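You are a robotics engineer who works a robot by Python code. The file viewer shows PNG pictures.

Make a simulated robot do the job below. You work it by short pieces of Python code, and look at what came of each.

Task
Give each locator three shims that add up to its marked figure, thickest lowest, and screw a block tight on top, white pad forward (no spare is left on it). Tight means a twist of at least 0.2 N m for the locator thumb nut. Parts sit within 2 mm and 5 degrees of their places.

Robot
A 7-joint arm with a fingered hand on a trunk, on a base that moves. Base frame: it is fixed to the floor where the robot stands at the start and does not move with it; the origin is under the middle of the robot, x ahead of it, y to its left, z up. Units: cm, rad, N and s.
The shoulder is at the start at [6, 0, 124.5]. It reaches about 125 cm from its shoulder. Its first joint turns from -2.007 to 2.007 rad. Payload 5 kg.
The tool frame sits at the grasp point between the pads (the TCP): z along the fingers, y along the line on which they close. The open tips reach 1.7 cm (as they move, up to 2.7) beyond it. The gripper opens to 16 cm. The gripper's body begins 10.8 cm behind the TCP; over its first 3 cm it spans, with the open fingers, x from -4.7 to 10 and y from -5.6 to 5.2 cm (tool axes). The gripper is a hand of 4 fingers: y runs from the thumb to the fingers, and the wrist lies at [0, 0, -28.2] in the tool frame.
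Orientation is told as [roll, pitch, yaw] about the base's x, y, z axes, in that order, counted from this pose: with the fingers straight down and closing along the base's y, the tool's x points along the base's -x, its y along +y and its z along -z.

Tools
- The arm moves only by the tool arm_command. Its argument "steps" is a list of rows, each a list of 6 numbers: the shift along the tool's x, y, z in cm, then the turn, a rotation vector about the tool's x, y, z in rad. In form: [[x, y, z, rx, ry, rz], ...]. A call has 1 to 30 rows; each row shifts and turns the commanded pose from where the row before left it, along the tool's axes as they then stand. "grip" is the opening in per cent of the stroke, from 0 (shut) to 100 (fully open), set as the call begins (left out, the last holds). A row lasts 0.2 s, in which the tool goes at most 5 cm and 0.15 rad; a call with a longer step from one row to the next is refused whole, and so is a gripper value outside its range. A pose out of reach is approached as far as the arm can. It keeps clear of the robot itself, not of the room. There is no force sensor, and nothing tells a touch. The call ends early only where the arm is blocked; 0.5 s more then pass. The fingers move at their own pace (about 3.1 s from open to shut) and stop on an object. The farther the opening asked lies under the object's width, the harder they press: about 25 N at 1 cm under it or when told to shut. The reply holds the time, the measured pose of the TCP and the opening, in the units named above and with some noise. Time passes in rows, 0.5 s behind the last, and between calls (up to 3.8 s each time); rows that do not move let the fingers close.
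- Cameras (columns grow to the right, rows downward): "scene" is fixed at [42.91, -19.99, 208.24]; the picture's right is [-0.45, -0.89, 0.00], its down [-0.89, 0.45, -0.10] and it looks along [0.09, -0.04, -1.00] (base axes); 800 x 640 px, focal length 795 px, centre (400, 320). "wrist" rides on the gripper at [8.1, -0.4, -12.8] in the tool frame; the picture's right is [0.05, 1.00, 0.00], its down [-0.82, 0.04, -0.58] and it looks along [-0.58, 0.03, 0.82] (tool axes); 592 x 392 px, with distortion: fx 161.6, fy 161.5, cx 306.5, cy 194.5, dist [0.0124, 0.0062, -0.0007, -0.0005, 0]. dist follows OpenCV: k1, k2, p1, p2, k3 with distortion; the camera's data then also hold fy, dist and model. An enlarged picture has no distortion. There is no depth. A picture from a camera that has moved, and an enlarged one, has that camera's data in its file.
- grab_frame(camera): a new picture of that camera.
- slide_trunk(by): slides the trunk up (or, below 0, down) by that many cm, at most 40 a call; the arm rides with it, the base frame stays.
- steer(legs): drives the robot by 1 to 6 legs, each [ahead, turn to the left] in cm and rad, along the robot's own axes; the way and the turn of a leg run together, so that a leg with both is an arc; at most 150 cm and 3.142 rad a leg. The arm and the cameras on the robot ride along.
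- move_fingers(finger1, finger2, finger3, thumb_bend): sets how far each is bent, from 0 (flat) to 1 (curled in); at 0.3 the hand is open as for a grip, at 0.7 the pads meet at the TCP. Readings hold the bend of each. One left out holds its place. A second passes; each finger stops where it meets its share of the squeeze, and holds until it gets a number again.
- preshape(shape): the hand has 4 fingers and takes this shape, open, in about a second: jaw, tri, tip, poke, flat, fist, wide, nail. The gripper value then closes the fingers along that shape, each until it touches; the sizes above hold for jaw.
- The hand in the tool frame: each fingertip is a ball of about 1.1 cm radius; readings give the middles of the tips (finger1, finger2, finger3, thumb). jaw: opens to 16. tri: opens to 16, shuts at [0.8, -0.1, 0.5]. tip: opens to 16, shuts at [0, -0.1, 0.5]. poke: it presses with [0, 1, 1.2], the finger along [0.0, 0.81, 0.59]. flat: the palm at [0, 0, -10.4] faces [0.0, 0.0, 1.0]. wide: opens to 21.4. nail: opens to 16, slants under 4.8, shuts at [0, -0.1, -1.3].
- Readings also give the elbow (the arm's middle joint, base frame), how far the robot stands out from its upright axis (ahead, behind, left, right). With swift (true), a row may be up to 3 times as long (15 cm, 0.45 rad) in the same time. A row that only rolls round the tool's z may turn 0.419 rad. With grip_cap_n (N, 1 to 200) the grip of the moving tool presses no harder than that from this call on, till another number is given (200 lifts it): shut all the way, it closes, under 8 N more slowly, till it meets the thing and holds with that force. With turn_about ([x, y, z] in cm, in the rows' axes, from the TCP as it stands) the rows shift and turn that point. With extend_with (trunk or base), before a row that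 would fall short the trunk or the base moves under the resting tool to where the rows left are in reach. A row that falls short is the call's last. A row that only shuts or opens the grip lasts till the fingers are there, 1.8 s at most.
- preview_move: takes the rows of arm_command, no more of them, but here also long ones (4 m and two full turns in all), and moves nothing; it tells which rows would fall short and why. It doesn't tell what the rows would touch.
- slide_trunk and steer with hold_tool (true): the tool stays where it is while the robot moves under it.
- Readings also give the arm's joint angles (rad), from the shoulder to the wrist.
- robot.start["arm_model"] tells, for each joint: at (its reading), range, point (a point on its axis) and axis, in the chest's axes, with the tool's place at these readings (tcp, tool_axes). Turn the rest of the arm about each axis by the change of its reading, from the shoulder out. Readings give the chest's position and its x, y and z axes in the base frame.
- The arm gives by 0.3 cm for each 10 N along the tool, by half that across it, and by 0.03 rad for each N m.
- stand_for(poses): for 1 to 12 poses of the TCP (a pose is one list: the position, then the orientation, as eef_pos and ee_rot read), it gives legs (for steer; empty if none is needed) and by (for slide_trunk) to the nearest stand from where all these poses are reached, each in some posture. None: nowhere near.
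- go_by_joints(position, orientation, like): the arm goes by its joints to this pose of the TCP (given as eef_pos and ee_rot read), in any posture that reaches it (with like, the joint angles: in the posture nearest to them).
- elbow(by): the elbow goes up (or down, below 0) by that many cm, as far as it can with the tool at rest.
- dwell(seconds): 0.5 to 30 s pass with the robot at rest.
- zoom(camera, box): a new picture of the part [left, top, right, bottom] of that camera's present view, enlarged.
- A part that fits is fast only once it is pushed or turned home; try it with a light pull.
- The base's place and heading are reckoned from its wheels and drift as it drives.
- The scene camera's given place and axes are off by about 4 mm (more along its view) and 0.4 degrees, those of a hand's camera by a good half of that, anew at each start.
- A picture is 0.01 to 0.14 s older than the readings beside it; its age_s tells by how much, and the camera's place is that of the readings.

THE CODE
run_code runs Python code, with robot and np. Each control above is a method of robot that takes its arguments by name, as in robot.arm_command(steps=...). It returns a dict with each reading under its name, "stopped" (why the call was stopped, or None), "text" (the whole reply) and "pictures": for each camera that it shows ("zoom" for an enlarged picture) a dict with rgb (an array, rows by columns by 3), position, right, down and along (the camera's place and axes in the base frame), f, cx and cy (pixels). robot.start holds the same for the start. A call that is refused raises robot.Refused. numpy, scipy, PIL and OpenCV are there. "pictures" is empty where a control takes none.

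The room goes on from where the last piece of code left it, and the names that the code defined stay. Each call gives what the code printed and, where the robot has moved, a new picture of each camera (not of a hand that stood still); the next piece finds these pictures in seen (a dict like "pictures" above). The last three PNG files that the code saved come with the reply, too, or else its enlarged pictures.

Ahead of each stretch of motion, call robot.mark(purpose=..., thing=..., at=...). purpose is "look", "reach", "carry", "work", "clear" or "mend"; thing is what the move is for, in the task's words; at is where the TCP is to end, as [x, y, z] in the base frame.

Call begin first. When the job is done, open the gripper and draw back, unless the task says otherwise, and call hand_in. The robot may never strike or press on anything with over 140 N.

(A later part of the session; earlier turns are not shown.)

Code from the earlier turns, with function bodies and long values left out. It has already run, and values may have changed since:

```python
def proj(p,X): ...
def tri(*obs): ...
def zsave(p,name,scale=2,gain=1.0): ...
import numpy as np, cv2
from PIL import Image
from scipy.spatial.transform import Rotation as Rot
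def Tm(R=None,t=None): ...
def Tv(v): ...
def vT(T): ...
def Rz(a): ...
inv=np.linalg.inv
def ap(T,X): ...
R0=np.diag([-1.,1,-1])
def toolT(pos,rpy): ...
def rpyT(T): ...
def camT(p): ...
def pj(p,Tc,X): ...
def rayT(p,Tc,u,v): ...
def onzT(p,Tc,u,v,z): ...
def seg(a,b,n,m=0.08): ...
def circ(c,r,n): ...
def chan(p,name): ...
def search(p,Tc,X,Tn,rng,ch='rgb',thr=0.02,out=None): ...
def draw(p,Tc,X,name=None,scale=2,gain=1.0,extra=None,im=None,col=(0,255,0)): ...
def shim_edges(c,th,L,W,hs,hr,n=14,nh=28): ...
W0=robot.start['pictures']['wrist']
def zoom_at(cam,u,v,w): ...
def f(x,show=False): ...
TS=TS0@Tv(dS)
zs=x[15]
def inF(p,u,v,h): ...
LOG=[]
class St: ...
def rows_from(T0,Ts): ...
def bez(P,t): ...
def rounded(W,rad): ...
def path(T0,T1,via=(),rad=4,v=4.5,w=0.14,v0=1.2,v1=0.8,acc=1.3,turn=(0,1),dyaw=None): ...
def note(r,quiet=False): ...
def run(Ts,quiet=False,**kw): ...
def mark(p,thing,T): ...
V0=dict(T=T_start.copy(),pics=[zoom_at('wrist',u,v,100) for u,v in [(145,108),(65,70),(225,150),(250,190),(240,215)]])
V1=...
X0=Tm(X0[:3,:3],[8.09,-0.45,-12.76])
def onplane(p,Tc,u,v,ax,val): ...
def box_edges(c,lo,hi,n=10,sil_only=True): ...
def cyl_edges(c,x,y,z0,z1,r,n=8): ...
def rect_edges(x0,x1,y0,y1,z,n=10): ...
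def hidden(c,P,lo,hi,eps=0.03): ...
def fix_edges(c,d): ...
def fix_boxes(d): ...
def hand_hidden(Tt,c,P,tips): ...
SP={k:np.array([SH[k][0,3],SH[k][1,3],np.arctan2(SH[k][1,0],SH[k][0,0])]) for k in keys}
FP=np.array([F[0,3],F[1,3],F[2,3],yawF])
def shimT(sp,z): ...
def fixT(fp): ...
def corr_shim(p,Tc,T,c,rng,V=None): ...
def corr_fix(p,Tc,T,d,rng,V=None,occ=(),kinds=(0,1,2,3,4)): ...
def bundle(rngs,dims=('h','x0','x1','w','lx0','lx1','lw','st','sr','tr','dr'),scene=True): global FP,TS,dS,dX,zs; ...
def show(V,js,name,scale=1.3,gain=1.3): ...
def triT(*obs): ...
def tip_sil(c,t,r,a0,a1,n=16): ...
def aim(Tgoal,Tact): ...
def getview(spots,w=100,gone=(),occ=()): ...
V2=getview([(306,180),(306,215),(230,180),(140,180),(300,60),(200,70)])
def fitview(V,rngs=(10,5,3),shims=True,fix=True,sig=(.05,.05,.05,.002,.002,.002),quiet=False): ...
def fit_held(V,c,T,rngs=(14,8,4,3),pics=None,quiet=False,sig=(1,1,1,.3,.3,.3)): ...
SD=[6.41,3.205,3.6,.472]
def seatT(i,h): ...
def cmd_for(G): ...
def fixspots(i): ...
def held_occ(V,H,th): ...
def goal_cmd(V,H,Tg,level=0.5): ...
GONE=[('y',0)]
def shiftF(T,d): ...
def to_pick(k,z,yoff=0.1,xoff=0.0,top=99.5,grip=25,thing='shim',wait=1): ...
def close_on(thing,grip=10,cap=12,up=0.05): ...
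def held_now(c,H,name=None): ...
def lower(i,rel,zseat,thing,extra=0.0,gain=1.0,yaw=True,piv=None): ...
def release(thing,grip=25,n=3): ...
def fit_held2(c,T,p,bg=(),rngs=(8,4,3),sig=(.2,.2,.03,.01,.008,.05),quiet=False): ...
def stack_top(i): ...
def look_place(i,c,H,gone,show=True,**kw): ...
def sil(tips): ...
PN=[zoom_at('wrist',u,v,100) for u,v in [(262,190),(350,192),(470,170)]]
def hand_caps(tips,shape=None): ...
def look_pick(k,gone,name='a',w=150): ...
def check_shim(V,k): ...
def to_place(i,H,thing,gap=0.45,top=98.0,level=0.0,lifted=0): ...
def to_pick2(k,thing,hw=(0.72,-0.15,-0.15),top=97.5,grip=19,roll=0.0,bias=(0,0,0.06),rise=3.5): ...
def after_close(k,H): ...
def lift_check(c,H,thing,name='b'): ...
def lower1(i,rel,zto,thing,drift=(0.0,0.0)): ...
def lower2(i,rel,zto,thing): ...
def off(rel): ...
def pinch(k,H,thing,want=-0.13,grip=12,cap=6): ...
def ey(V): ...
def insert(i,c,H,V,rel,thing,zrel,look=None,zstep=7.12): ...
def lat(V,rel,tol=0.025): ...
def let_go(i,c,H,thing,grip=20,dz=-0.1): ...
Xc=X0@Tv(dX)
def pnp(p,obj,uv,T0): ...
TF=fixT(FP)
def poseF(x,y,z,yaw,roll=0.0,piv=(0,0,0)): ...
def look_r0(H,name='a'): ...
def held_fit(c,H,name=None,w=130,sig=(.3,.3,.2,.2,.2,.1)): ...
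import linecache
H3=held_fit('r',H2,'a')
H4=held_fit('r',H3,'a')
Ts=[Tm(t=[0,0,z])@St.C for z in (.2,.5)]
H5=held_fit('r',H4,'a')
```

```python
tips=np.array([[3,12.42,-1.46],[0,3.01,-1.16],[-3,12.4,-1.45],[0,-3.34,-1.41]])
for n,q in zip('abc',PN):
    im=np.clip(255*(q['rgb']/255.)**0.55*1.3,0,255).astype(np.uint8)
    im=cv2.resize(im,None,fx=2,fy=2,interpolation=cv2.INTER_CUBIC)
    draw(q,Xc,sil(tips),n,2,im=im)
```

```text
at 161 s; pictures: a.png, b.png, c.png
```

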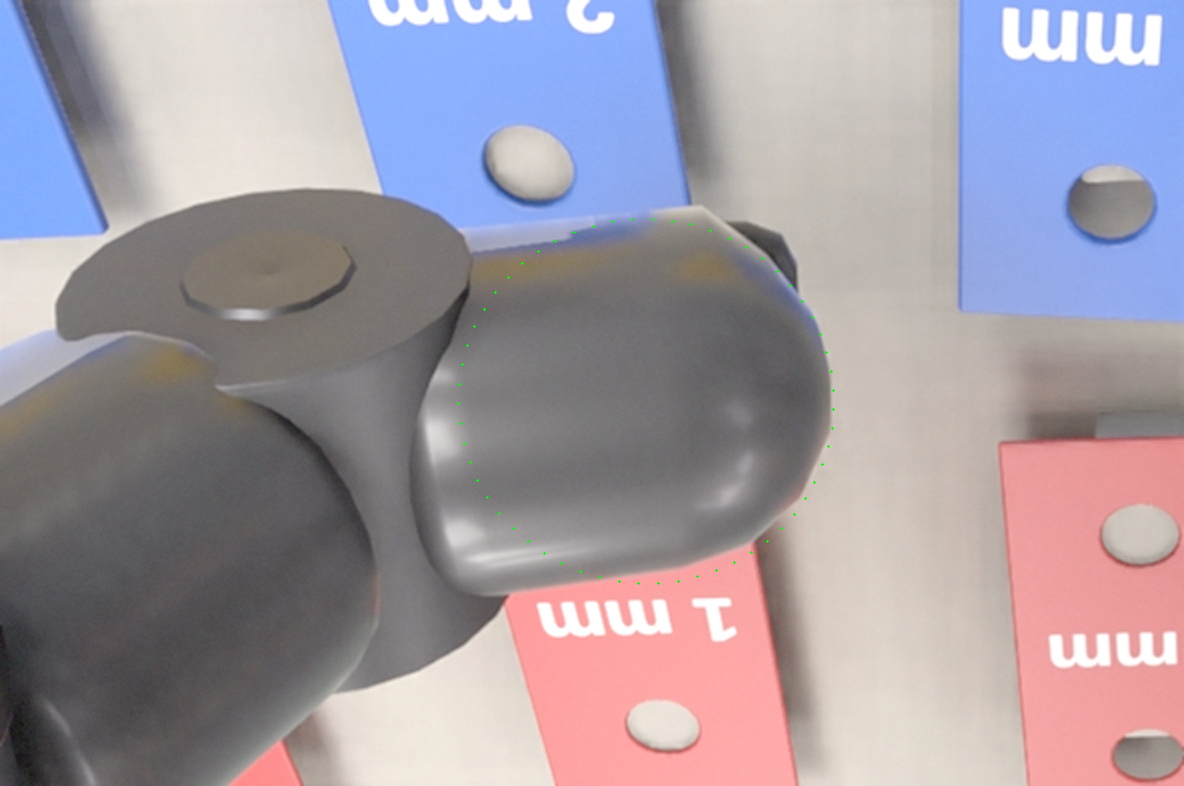

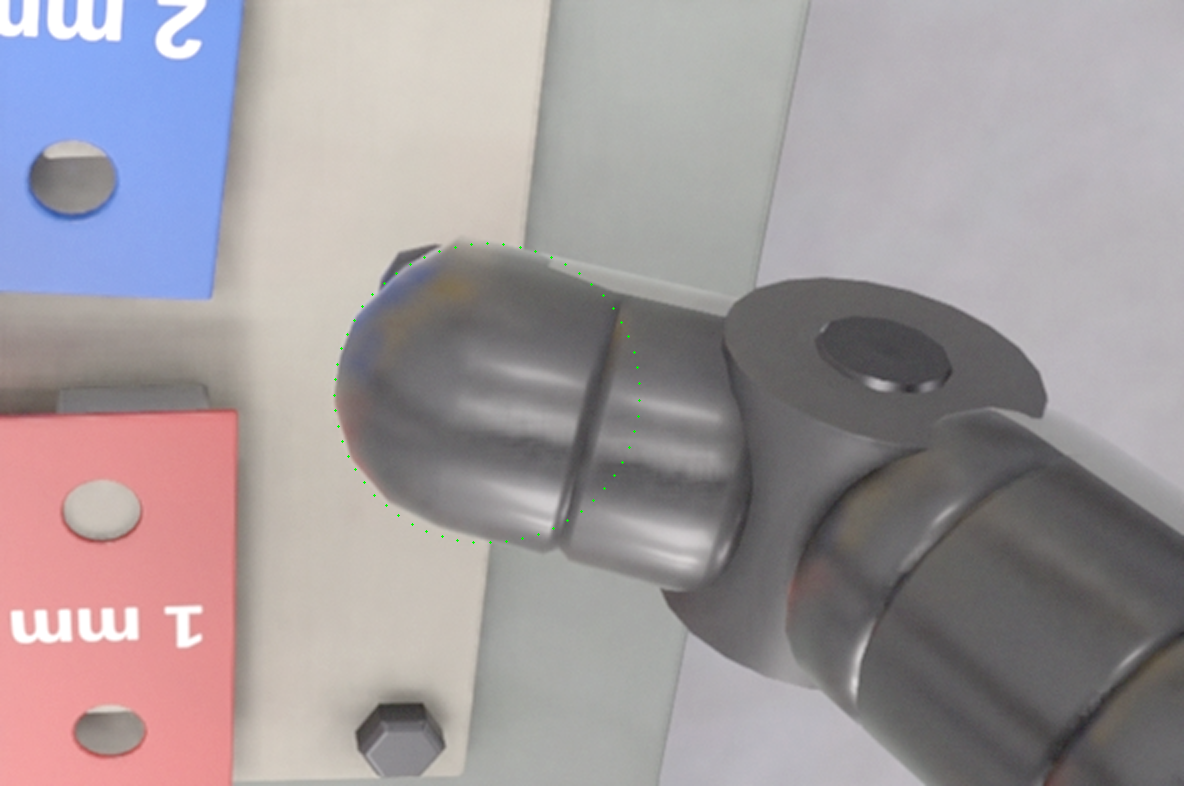

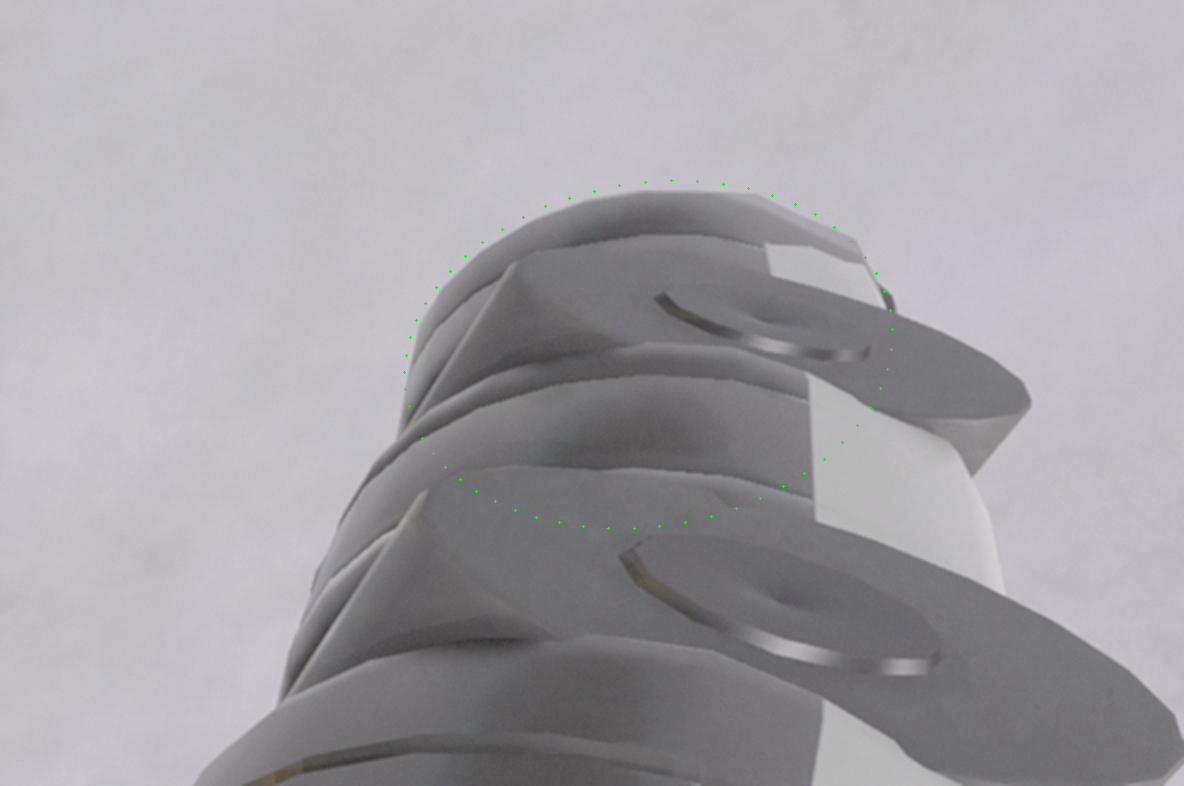

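```python
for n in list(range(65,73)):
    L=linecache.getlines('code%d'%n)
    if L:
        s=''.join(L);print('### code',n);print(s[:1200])
for nm,q,pts in [('thumb',PN[0],[(725,223),(750,222),(783,234),(795,258),(798,290)]),('finger',PN[1],[(440,245),(400,252),(385,272),(380,290)])]:
    for u,v in pts:
        print(nm,(u,v),[onplane(q,Xc,u/2,v/2,0,xx)[1:].round(2) for xx in (.4,.55,.7,.85)])
print(onplane(PN[0],Xc,268/2,266/2,0,1.45),onplane(PN[1],Xc,885/2,350/2,0,1.25))
```

```text
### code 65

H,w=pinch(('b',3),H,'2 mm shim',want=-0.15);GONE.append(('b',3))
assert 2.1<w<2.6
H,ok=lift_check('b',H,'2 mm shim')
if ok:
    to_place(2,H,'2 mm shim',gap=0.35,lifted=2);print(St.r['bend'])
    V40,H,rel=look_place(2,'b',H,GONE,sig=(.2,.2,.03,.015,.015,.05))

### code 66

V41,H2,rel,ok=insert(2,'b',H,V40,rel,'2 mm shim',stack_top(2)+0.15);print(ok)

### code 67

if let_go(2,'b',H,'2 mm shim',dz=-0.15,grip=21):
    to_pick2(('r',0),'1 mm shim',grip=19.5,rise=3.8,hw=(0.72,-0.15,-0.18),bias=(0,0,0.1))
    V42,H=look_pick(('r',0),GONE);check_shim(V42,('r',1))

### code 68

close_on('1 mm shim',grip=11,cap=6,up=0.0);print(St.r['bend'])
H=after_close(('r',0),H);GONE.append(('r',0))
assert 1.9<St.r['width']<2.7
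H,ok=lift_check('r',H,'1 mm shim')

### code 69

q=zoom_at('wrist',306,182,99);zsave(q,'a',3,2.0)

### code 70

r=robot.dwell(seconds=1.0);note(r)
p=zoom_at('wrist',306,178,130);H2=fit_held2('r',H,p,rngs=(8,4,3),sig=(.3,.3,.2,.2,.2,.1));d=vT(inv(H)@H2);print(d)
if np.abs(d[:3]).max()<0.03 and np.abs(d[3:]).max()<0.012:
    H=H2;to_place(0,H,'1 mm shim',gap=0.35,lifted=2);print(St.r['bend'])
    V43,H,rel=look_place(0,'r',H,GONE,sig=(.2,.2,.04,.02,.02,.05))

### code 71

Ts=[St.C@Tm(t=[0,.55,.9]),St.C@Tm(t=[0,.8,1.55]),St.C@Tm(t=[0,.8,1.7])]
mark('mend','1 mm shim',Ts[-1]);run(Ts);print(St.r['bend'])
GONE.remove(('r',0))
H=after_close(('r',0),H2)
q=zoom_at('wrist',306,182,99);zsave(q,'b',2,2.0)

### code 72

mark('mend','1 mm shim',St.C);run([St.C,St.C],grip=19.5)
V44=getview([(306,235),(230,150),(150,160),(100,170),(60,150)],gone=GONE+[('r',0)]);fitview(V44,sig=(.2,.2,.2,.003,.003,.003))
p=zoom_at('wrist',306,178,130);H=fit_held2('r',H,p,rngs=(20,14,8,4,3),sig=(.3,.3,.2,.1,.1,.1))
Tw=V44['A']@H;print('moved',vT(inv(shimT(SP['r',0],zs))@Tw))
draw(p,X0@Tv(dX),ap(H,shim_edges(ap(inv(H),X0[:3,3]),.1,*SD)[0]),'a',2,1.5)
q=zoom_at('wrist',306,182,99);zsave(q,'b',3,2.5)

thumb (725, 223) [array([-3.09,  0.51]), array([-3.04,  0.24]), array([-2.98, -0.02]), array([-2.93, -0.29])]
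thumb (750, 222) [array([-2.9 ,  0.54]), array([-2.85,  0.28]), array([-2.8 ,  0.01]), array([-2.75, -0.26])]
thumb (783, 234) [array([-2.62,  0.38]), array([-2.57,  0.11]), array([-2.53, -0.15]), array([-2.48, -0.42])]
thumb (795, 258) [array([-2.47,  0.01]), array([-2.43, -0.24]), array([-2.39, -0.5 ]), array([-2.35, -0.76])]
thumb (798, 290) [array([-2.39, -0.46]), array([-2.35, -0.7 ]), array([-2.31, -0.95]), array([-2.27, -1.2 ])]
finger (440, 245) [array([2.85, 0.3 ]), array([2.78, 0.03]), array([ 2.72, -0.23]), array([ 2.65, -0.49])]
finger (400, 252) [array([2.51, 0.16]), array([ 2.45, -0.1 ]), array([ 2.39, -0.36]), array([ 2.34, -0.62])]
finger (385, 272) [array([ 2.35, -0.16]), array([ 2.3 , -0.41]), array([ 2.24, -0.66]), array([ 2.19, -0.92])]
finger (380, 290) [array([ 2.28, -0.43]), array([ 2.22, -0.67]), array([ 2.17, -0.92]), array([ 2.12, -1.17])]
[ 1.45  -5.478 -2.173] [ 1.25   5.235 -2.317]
at 161 s; pictures: none, as the robot has not moved
```

```python
pc=zoom_at('wrist',306,185,130)
print('now thumb',onplane(pc,Xc,320/2.2,425/2.2,0,1.45),'f2',onplane(pc,Xc,1047/2.2,443/2.2,0,1.25),'f1',onplane(pc,Xc,1122/2.2,85/2.2,0,4.25),St.tips)
def gam(p,s=2):
    im=np.clip(255*(p['rgb']/255.)**0.55*1.2,0,255).astype(np.uint8);return cv2.resize(im,None,fx=s,fy=s,interpolation=cv2.INTER_CUBIC)
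print(len(V0['pics']),len(V1['pics']),V1['tips'],V2['tips'])
Image.fromarray(gam(W0,2.5)).save('a.png')
ims=[gam(q,1) for q in V0['pics']][:6]
while len(ims)%2: ims.append(ims[0]*0)
Image.fromarray(np.vstack([np.hstack(ims[i:i+2]) for i in range(0,len(ims),2)])).save('b.png')
Image.fromarray(gam(V1['pw'],2.5)).save('c.png')
```

```text
now thumb [ 1.45  -2.534 -2.657] f2 [ 1.25   2.987 -2.159] f1 [ 4.25   2.823 -2.55 ] [[ 2.96  1.3   0.64]
 [ 0.03  1.29  0.62]
 [-3.05  1.35  0.58]
 [ 0.02 -1.47  0.39]]
5 8 [[ 2.96  3.39  0.57]
 [-0.07  3.38  0.62]
 [-3.05  3.41  0.67]
 [ 0.04 -3.83  0.33]] [[ 3.02  2.89  0.55]
 [ 0.07  2.92  0.58]
 [-3.02  2.99  0.66]
 [-0.03 -3.14  0.43]]
Traceback (most recent call last):
  File "code100", line 10, in <module>
    Image.fromarray(gam(V1['pw'],2.5)).save('c.png')
                        ~~^^^^^^
KeyError: 'pw'
at 161 s; pictures: a.png, b.png
```

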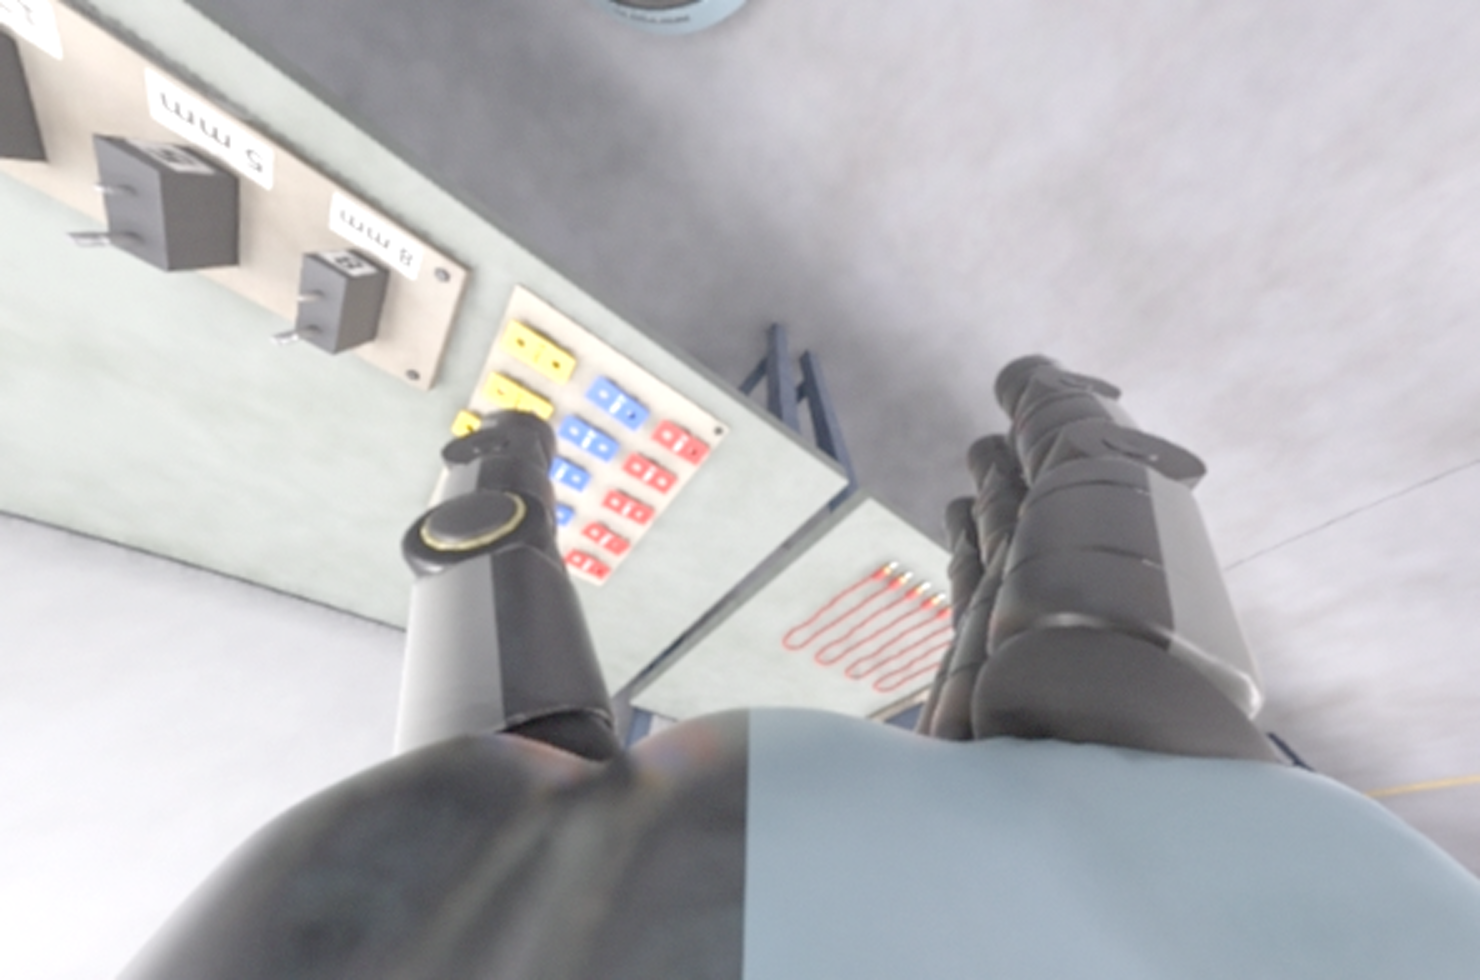

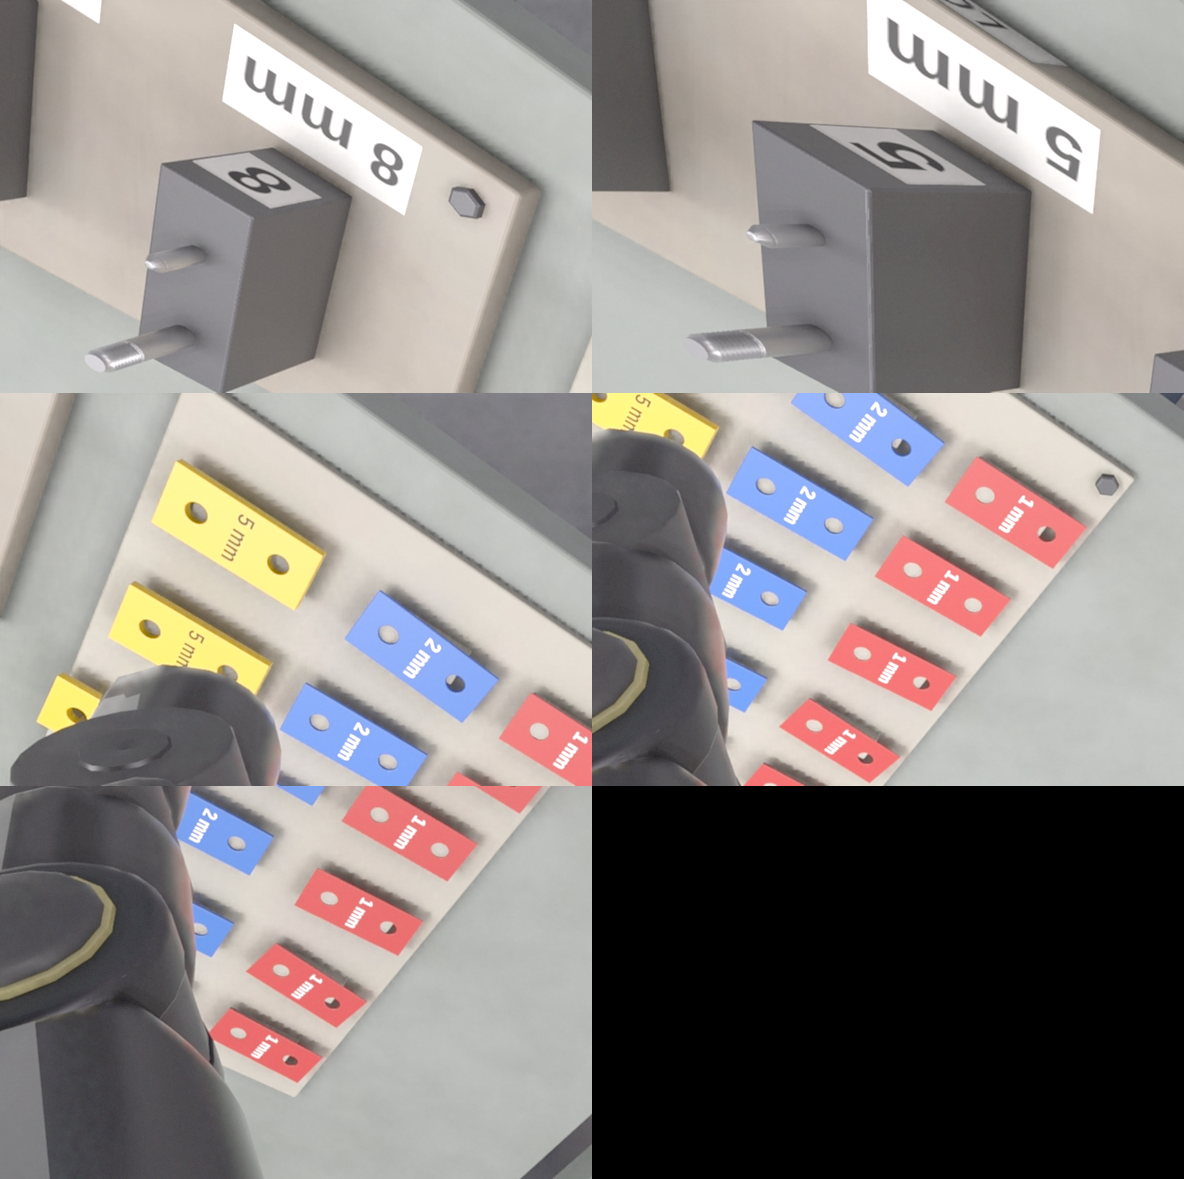

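```python
pc=zoom_at('wrist',306,180,130)
def ang(p,u,v,x,tip,sg):
    X=onplane(p,Xc,u,v,0,x);d=np.array([sg*(X[1]-tip[0]),tip[1]-X[2]]);return 'L %.2f a %.0f'%(np.linalg.norm(d),np.degrees(np.arctan2(d[1],d[0])))
for x in (1.1,1.2,1.3,1.4,1.5):
    print('thumb',x,'nail',ang(PN[0],134,133,x,(-3.34,-1.41),-1),'| shut',ang(pc,320/2.2,425/2.2,x,(-1.47,.37),-1),'| open',ang(V0['pics'][2],124,748-393,x,(-9.27,.38),-1))
for x in (0.9,1.0,1.1,1.2,1.3):
    print('f2',x,'nail',ang(PN[1],442.5,175,x,(3.01,-1.18),1),'| shut',ang(pc,1047/2.2,443/2.2,x,(1.3,.62),1),'| f1 shut',ang(pc,1122/2.2,85/2.2,x+3,(1.3,.62),1),'| f1 open',ang(W0,1076/2.5,382/2.5,x+3,(9.1,.62),1),'| spare',ang(PN[2],385,158,x+3,(12.42,-1.46),1))
print(robot.start.keys())
```

```text
thumb 1.1 nail L 2.42 a 4 | shut L 2.16 a 53 | open L 1.93 a 105
thumb 1.2 nail L 2.36 a 9 | shut L 2.27 a 56 | open L 2.12 a 107
thumb 1.3 nail L 2.31 a 13 | shut L 2.40 a 59 | open L 2.32 a 108
thumb 1.4 nail L 2.28 a 17 | shut L 2.53 a 62 | open L 2.51 a 110
thumb 1.5 nail L 2.26 a 22 | shut L 2.66 a 64 | open L 2.71 a 111
f2 0.9 nail L 2.59 a 13 | shut L 2.47 a 35 | f1 shut L 2.36 a 27 | f1 open L 1.98 a 97 | spare L 1.79 a 126
f2 1.0 nail L 2.55 a 17 | shut L 2.53 a 39 | f1 shut L 2.44 a 35 | f1 open L 2.30 a 102 | spare L 2.16 a 128
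f2 1.1 nail L 2.52 a 21 | shut L 2.60 a 42 | f1 shut L 2.55 a 42 | f1 open L 2.64 a 105 | spare L 2.54 a 130
f2 1.2 nail L 2.50 a 25 | shut L 2.68 a 46 | f1 shut L 2.70 a 48 | f1 open L 2.98 a 108 | spare L 2.93 a 131
f2 1.3 nail L 2.50 a 29 | shut L 2.77 a 49 | f1 shut L 2.88 a 53 | f1 open L 3.33 a 110 | spare L 3.31 a 132
dict_keys(['stopped', 'text', 't', 'eef_pos', 'ee_rot', 'width', 'shape', 'bend', 'fingertips', 'joint angles', 'elbow', 'trunk travel left (down, up)', 'robot x, y, heading', 'stands out', 'chest position', 'chest axes', 'pictures', 'arm_model'])
at 161 s; pictures: 809_zoom.png
```

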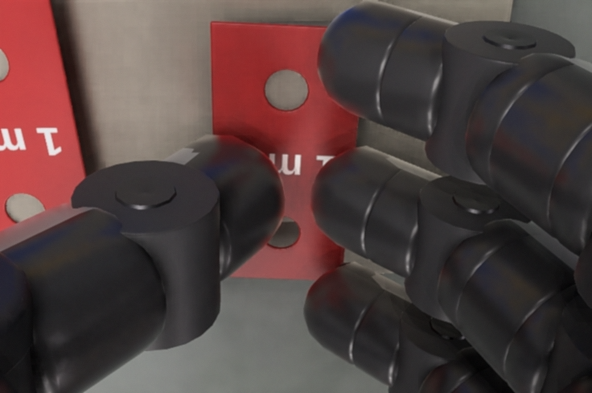

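```python
V51=getview([(306,235),(230,150),(150,160),(100,170),(60,150)],gone=GONE+[('r',0)]);fitview(V51,rngs=(14,7,4,3),sig=(.2,.2,.2,.003,.003,.003))
Tw=V51['A']@H5;print('r0 in F',vT(inv(TF)@Tw));SP['r',0]=np.array([Tw[0,3],Tw[1,3],np.arctan2(Tw[1,0],Tw[0,0])])
for k_ in SP:
    if k_[0]!='y': print(k_,vT(inv(TF)@shimT(SP[k_],zs))[[0,1,5]])
def ortho(p,Tc,xr,yr,z,res=0.02,g=1.2):
    xs=np.arange(xr[1],xr[0],-res);ys=np.arange(yr[1],yr[0],-res);Y,Xg=np.meshgrid(ys,xs)
    P=ap(TF,np.c_[Xg.ravel(),Y.ravel(),np.full(Xg.size,z-FP[2])]);uv=pj(p,Tc,P).reshape(*Xg.shape,2).astype(np.float32)
    im=cv2.remap(p['rgb'],uv[...,0],uv[...,1],cv2.INTER_CUBIC);return np.clip(im*g,0,255).astype(np.uint8)
def grid(im,xr,yr,res,step=1):
    im=im.copy()
    for x in np.arange(np.ceil(xr[0]),xr[1],step):
        v=int((xr[1]-x)/res);cv2.line(im,(0,v),(12,v),(0,255,0),1);cv2.putText(im,'%g'%x,(14,v+4),0,.4,(0,255,0),1)
    for y in np.arange(np.ceil(yr[0]),yr[1],step):
        u=int((yr[1]-y)/res);cv2.line(im,(u,0),(u,im.shape[0]),(0,255,0) if y%5==0 else (120,200,120),1);cv2.putText(im,'%g'%y,(u+2,12),0,.4,(0,255,0),1)
    return im
p=zoom_at('wrist',200,110,330)
xr=(-10,24);yr=(19,38)
Image.fromarray(grid(ortho(p,V51['Tc'],xr,yr,zs,.03),xr,yr,.03)).save('a.png')
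p2=zoom_at('scene',150,190,270)
Image.fromarray(grid(ortho(p2,TS,xr,yr,zs,.03,1.0),xr,yr,.03)).save('b.png')
```

```text
view n 621 med 0.39 d [ 0.154  0.054 -0.025  0.    -0.    -0.001] act [79.808 13.74  88.491] [-0.     0.004  0.886]
r0 in F [-5.08  31.202 -0.182 -0.003 -0.01   1.501]
('b', 0) [-5.095 23.165  1.484]
('b', 1) [ 1.083 22.494  1.57 ]
('b', 2) [ 7.36  21.775  1.586]
('b', 3) [14.272 22.499  1.571]
('b', 4) [20.874 22.504  1.571]
('r', 0) [-5.08  31.202  1.501]
('r', 1) [ 1.067 30.484  1.569]
('r', 2) [ 7.673 30.898  1.612]
('r', 3) [14.683 31.073  1.421]
('r', 4) [21.027 31.229  1.499]
at 161 s; pictures: a.png, b.png
```

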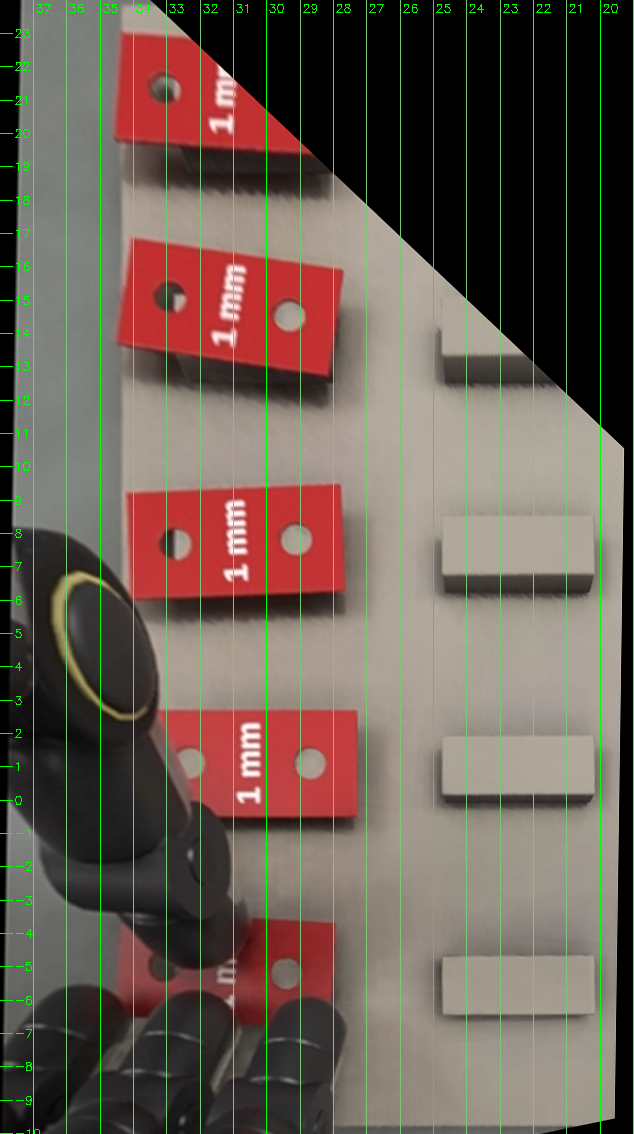

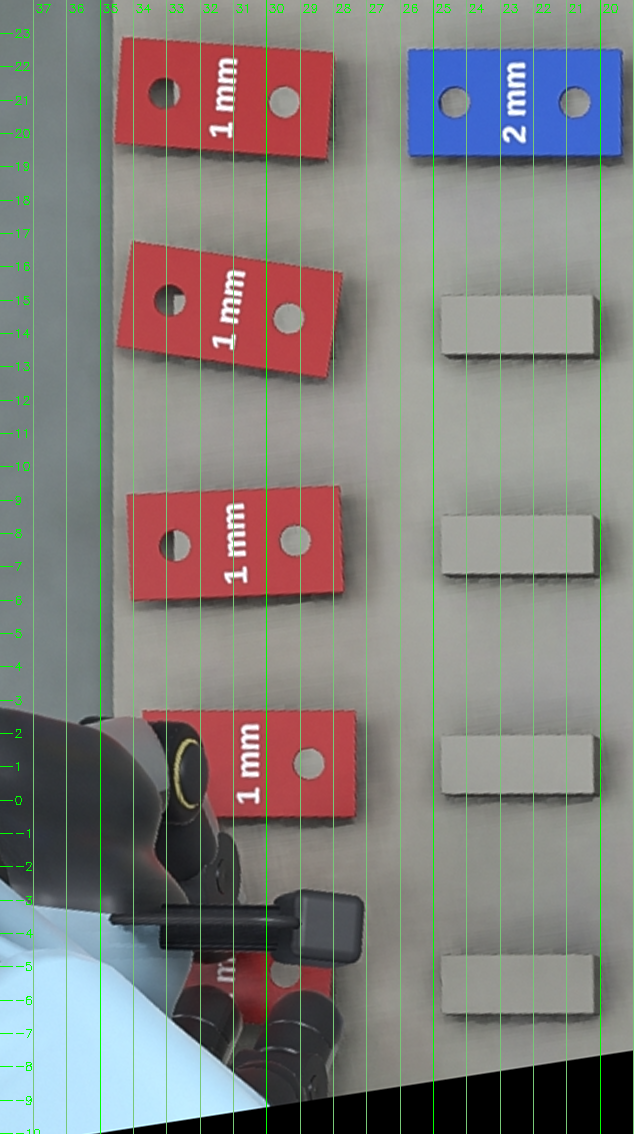

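```python
def HL(side,x=0.0,y=-0.06,z=1.1,roll=0.0):
    """wanted pose of the shim in the tool frame for an end grip; side +1: fingers outside, -1: thumb outside"""
    return Tm(Rot.from_rotvec([roll,0,0]).as_matrix()@R0@Rz(side*np.pi/2),[x,y,z])
k=('r',0);Hw=HL(1);G=shimT(SP[k],zs)@inv(Hw);print(G[:3,3],rpyT(G))
BIAS=np.array([0,0,0.1]);T1=cmd_for(G)
Ta=Tm(t=[0,0,1.5])@St.C;Tb=T1.copy();Tb[2,3]=Ta[2,3]
Ts=[Tm(t=[0,0,.6])@St.C,Tm(t=[0,0,1.2])@St.C]
Ts+=path(Ts[-1],Tb,w=.148,v0=1,v1=1)
Ts+=path(Tb,T1,v0=.7,v1=.25,acc=.3)
print(len(Ts));mark('mend','1 mm shim',T1)
run(Ts[:2],quiet=True,grip_cap_n=12);run(Ts[2:],grip=44.5);print(St.r['bend'])
Hn=inv(St.T)@shimT(SP[k],zs)
p=zoom_at('wrist',306,180,170);H=fit_held2('r',Hn,p,rngs=(14,8,4,3),sig=(.3,.3,.2,.005,.005,.1))
draw(p,Xc,ap(H,shim_edges(ap(inv(H),X0[:3,3]),.1,*SD)[0]),'a',2.2,1.6);print(vT(inv(Hw)@H))
```

```text
[80.169 13.651 87.303] [ 0.     0.    -0.688]
17
t 165.1 pos [80.28, 13.58, 87.28] [0.0, -0.001, -0.692] err [-0.131  0.016 -0.077  0.    -0.001  0.004] w 7.05 stopped None 
  tips [[3.0, 4.57, 0.59], [-0.01, 4.61, 0.58], [-2.95, 4.57, 0.58], [-0.02, -4.82, 0.35]] q [-0.182, 0.97, 0.0, 1.503, 0.0, 0.67, -0.7]
[0.52, 0.52, 0.52, 0.52]
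held n 146 med 0.16 pos [ 0.004 -0.203  1.175] rot [-0.001  0.001 -1.579]
[-0.143  0.004 -0.075  0.001  0.     0.008]
at 165 s; pictures: scene, wrist, a.png
```

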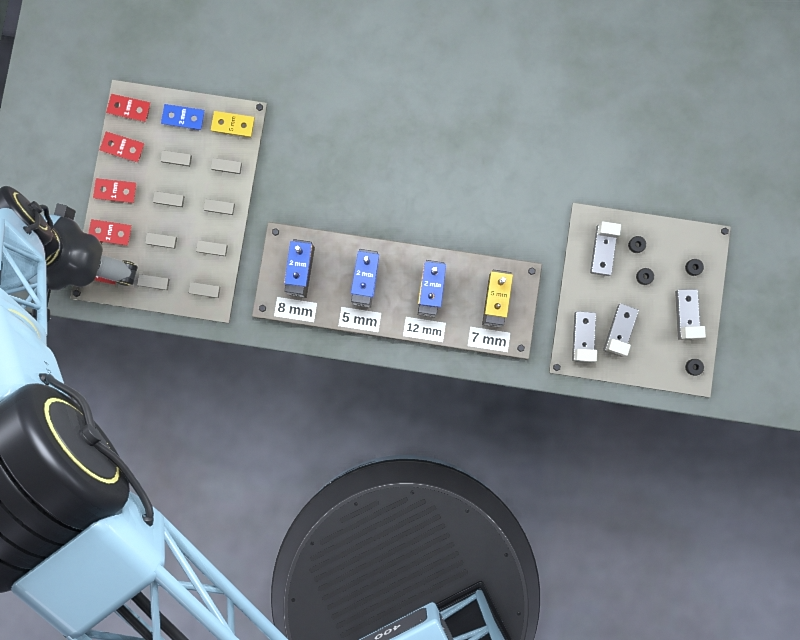

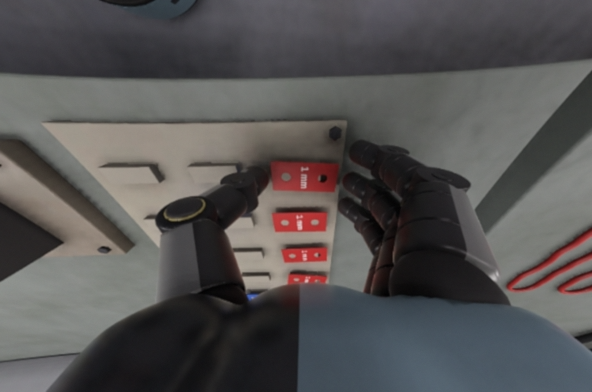

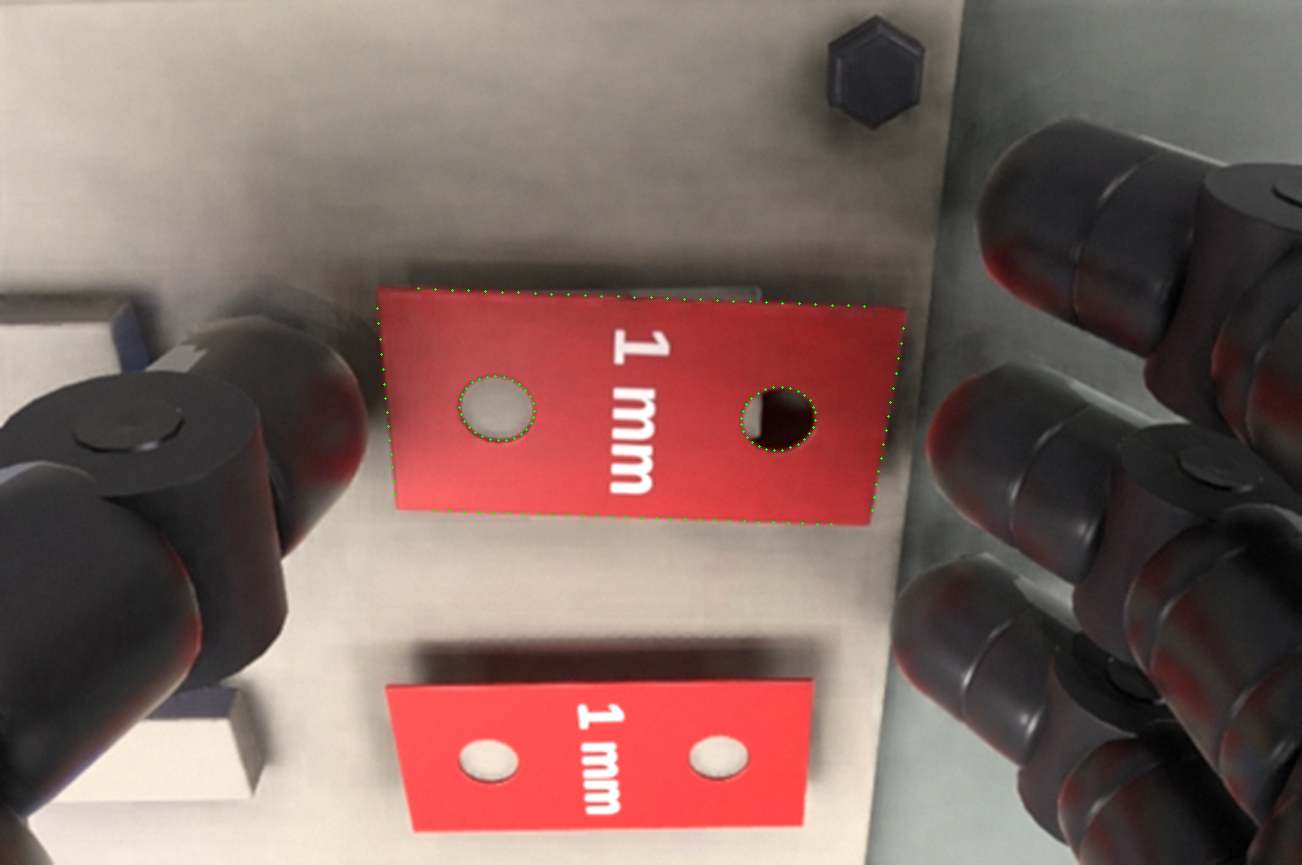

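```python
T1=St.C@Tm(t=[0,-0.12,0.24]);mark('reach','1 mm shim',T1)
run([T1]);
p=zoom_at('wrist',306,180,170);H=fit_held2('r',H@Tm(t=[0,0,.15]),p,rngs=(14,8,4,3),sig=(.3,.3,.2,.005,.005,.1))
run([T1,T1,T1],grip=34,grip_cap_n=4);print(St.r['bend'])
def held_L(H,name=None,c='r',sig=(.3,.3,.2,.1,.1,.1)):
    p=zoom_at('wrist',306,178,150);H2=fit_held2(c,H,p,rngs=(14,8,4,3),sig=sig)
    if name: draw(p,Xc,ap(H2,shim_edges(ap(inv(H2),X0[:3,3]),.1,*SD)[0]),name,2.2,1.6)
    print('  change',vT(inv(H)@H2),'tilt',(H2[:3,2]).round(3));return H2
H=held_L(H,'a')
```

```text
t 165.7 pos [80.23, 13.53, 87.23] [-0.007, -0.003, -0.69] err [-0.124  0.066 -0.267  0.007 -0.003  0.002] w 7.04 stopped None 
  tips [[3.0, 4.57, 0.59], [-0.01, 4.61, 0.58], [-2.95, 4.57, 0.58], [-0.02, -4.82, 0.35]] q [-0.185, 0.972, -0.003, 1.503, -0.003, 0.672, -0.696]
held n 146 med 0.17 pos [-0.006 -0.12   1.127] rot [-0.003  0.002 -1.575]
t 167.0 pos [80.06, 13.5, 87.34] [-0.01, -0.001, -0.689] err [-0.012 -0.066 -0.377  0.01  -0.001  0.001] w 6.09 stopped None 
  tips [[2.97, 3.79, 0.61], [0.09, 3.97, 0.62], [-2.99, 4.13, 0.73], [-0.06, -4.48, 0.41]] q [-0.185, 0.972, -0.005, 1.501, -0.005, 0.675, -0.695]
[0.56, 0.56, 0.55, 0.54]
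held n 130 med 0.17 pos [-0.008 -0.253  1.168] rot [-0.006 -0.002 -1.574]
  change [-0.133 -0.001 -0.04  -0.    -0.004 -0.002] tilt [-0.002 -0.005 -1.   ]
at 167 s; pictures: scene, wrist, a.png
```

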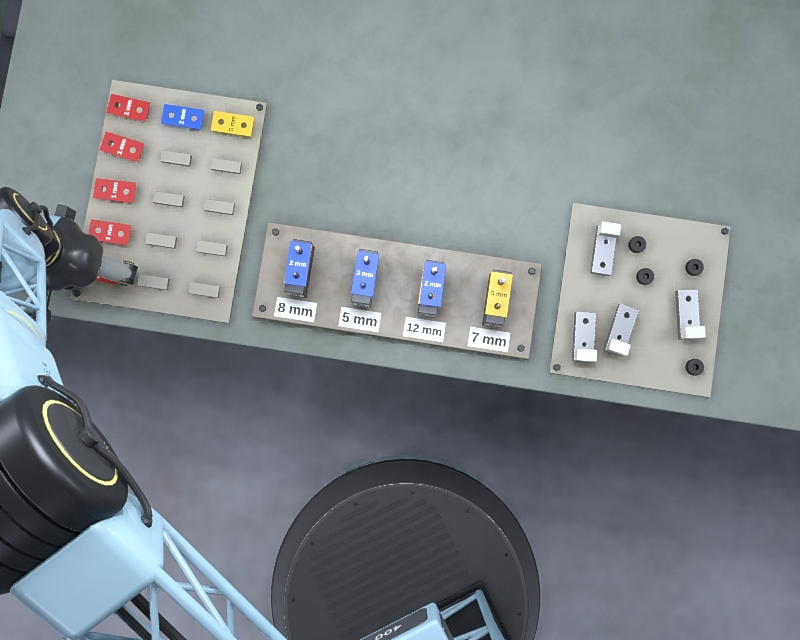

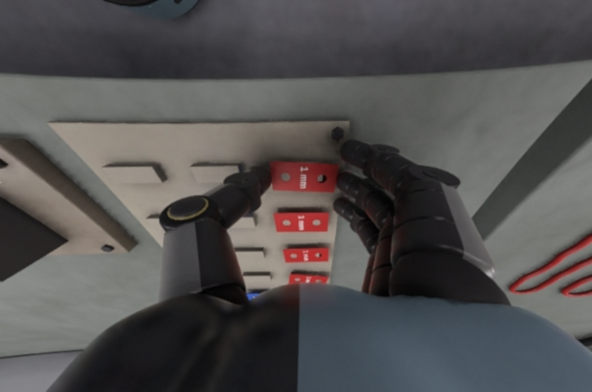

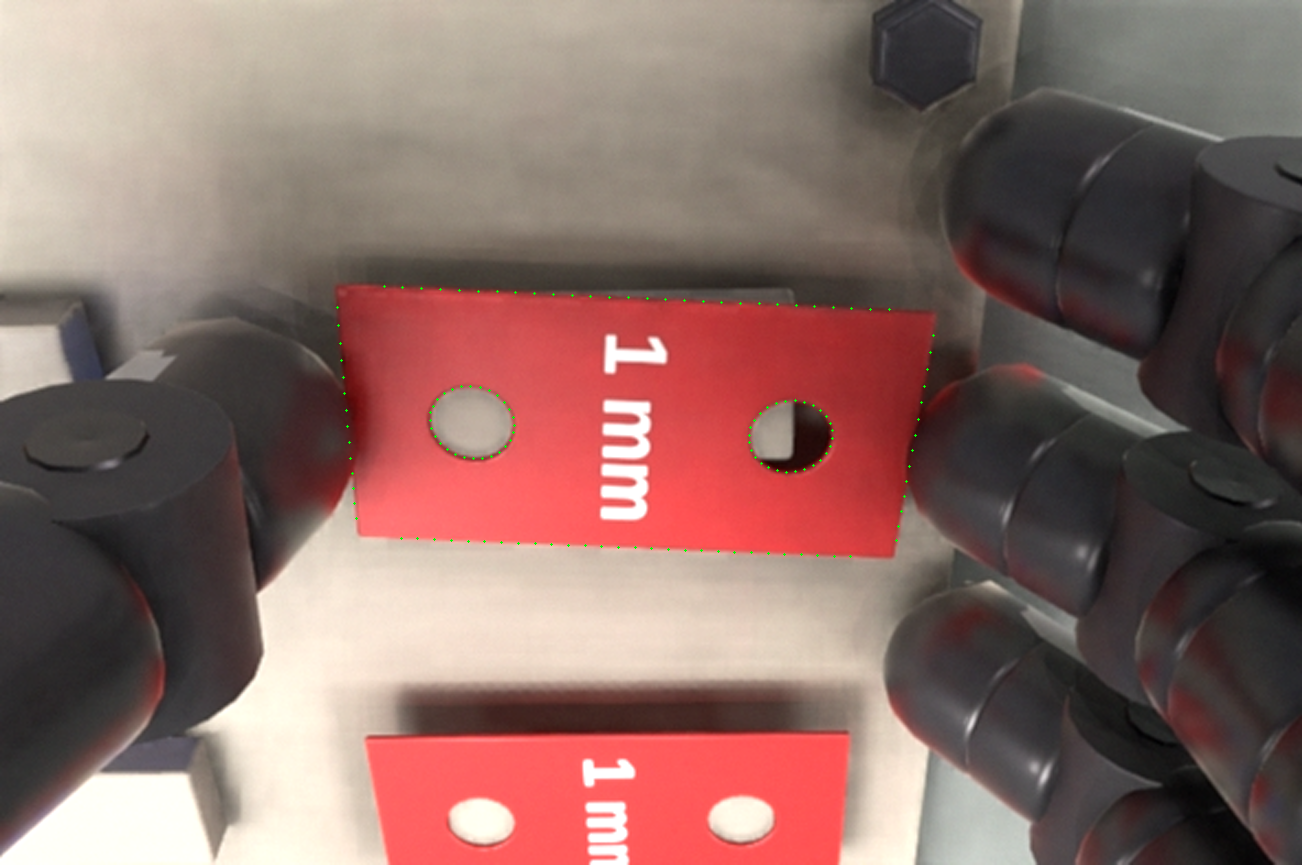

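```python
Ts=[Tm(t=[0,0,z])@St.C for z in (.25,.5,.8)]
mark('carry','1 mm shim',Ts[-1]);run(Ts);print(St.r['bend'])
H=held_L(H,'a')
```

```text
t 168.1 pos [80.23, 13.44, 87.8] [-0.002, 0.001, -0.689] err [-0.181 -0.004 -0.037  0.002  0.001  0.001] w 5.38 stopped None 
  tips [[3.04, 3.57, 0.62], [0.03, 3.62, 0.61], [-2.96, 3.57, 0.61], [0.05, -4.05, 0.3]] q [-0.18, 0.96, 0.0, 1.513, -0.002, 0.67, -0.7]
[0.58, 0.57, 0.57, 0.56]
held n 123 med 0.17 pos [ 0.005 -0.523  1.412] rot [-0.093 -0.077 -1.568]
  change [-0.271  0.014 -0.243  0.007 -0.104 -0.004] tilt [-0.01  -0.108 -0.994]
at 168 s; pictures: scene, wrist, a.png
```

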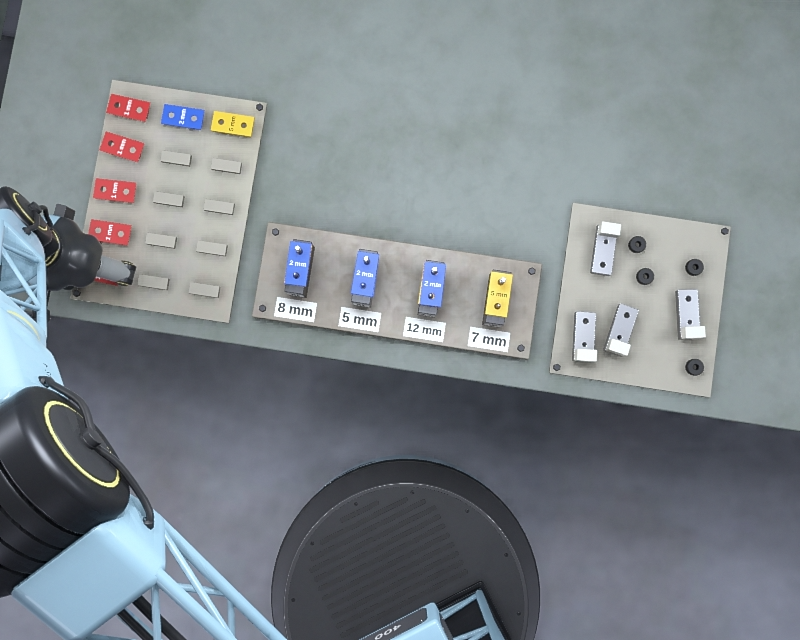

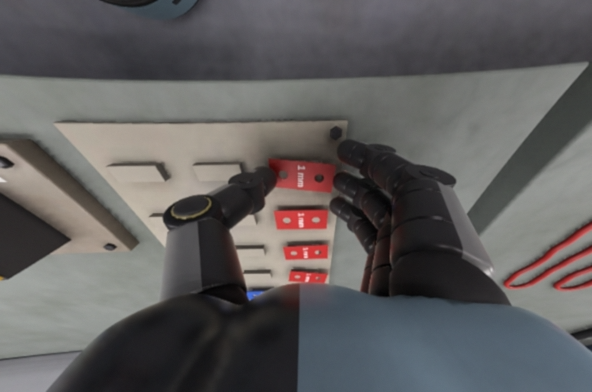

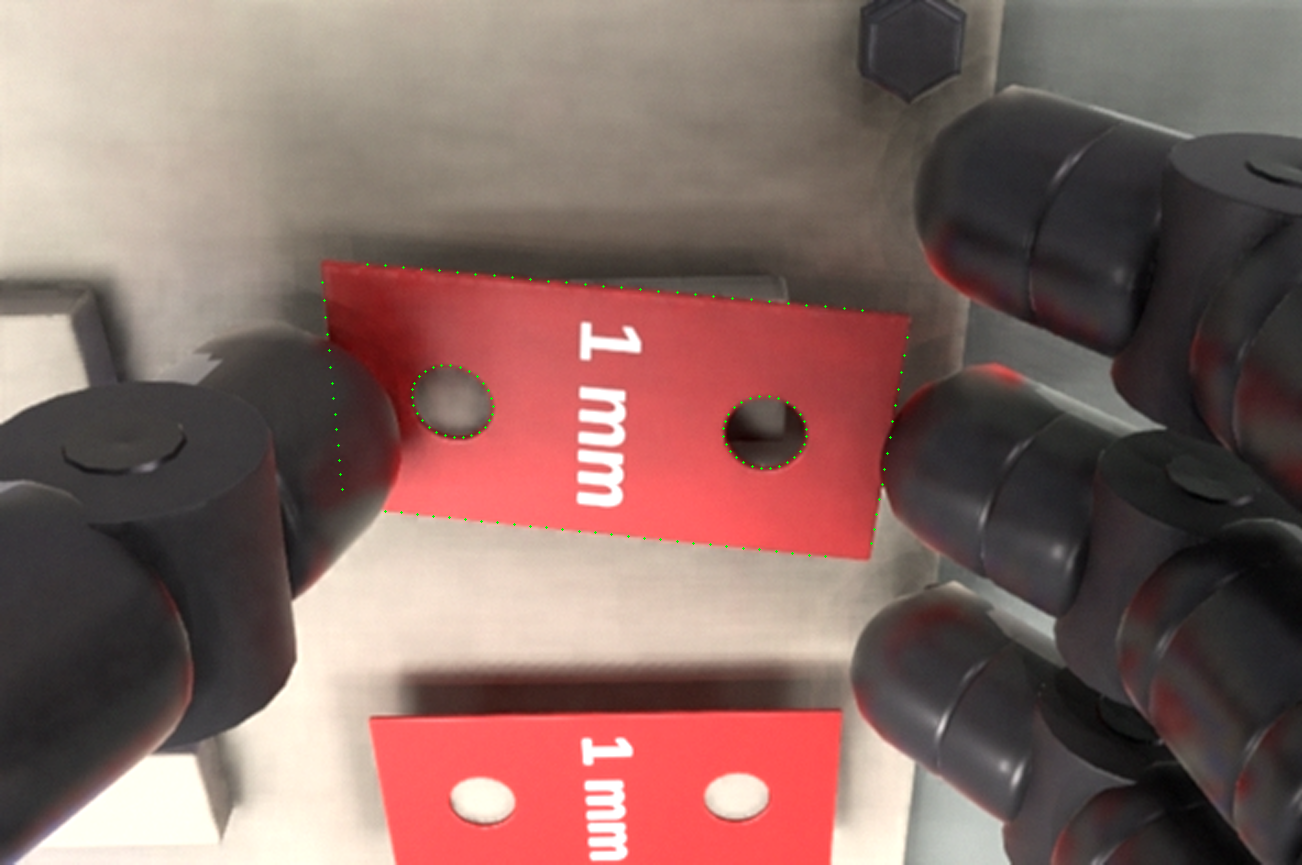

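```python
T1=Tm(t=[0,0,-0.42])@St.C@Tm(t=[0,0.15,0]);mark('mend','1 mm shim',T1)
run([T1,T1],grip=44,grip_cap_n=8);print(St.r['bend'])
H=held_L(HL(1,y=-.6,z=1.2),'a')
Tw=St.T@H;SP['r',0]=np.array([Tw[0,3],Tw[1,3],np.arctan2(Tw[1,0],Tw[0,0])]);print('F',vT(inv(TF)@Tw))
```

```text
t 169.1 pos [80.16, 13.69, 87.39] [-0.002, 0.001, -0.689] err [ 0.032 -0.005 -0.047  0.002  0.001  0.001] w 7.14 stopped None 
  tips [[2.98, 4.51, 0.65], [-0.02, 4.51, 0.62], [-3.03, 4.54, 0.63], [-0.01, -4.82, 0.34]] q [-0.182, 0.969, 0.0, 1.506, -0.002, 0.667, -0.698]
[0.53, 0.53, 0.53, 0.51]
held n 15 med 0.36 pos [ 0.112 -0.072  1.274] rot [ 0.034  0.028 -1.682]
  change [ 0.528  0.112 -0.074 -0.003  0.039  0.111] tilt [ 0.006  0.038 -0.999]
F [-5.224 31.222 -0.26  -0.033  0.031  1.612]
at 169 s; pictures: scene, wrist, a.png
```

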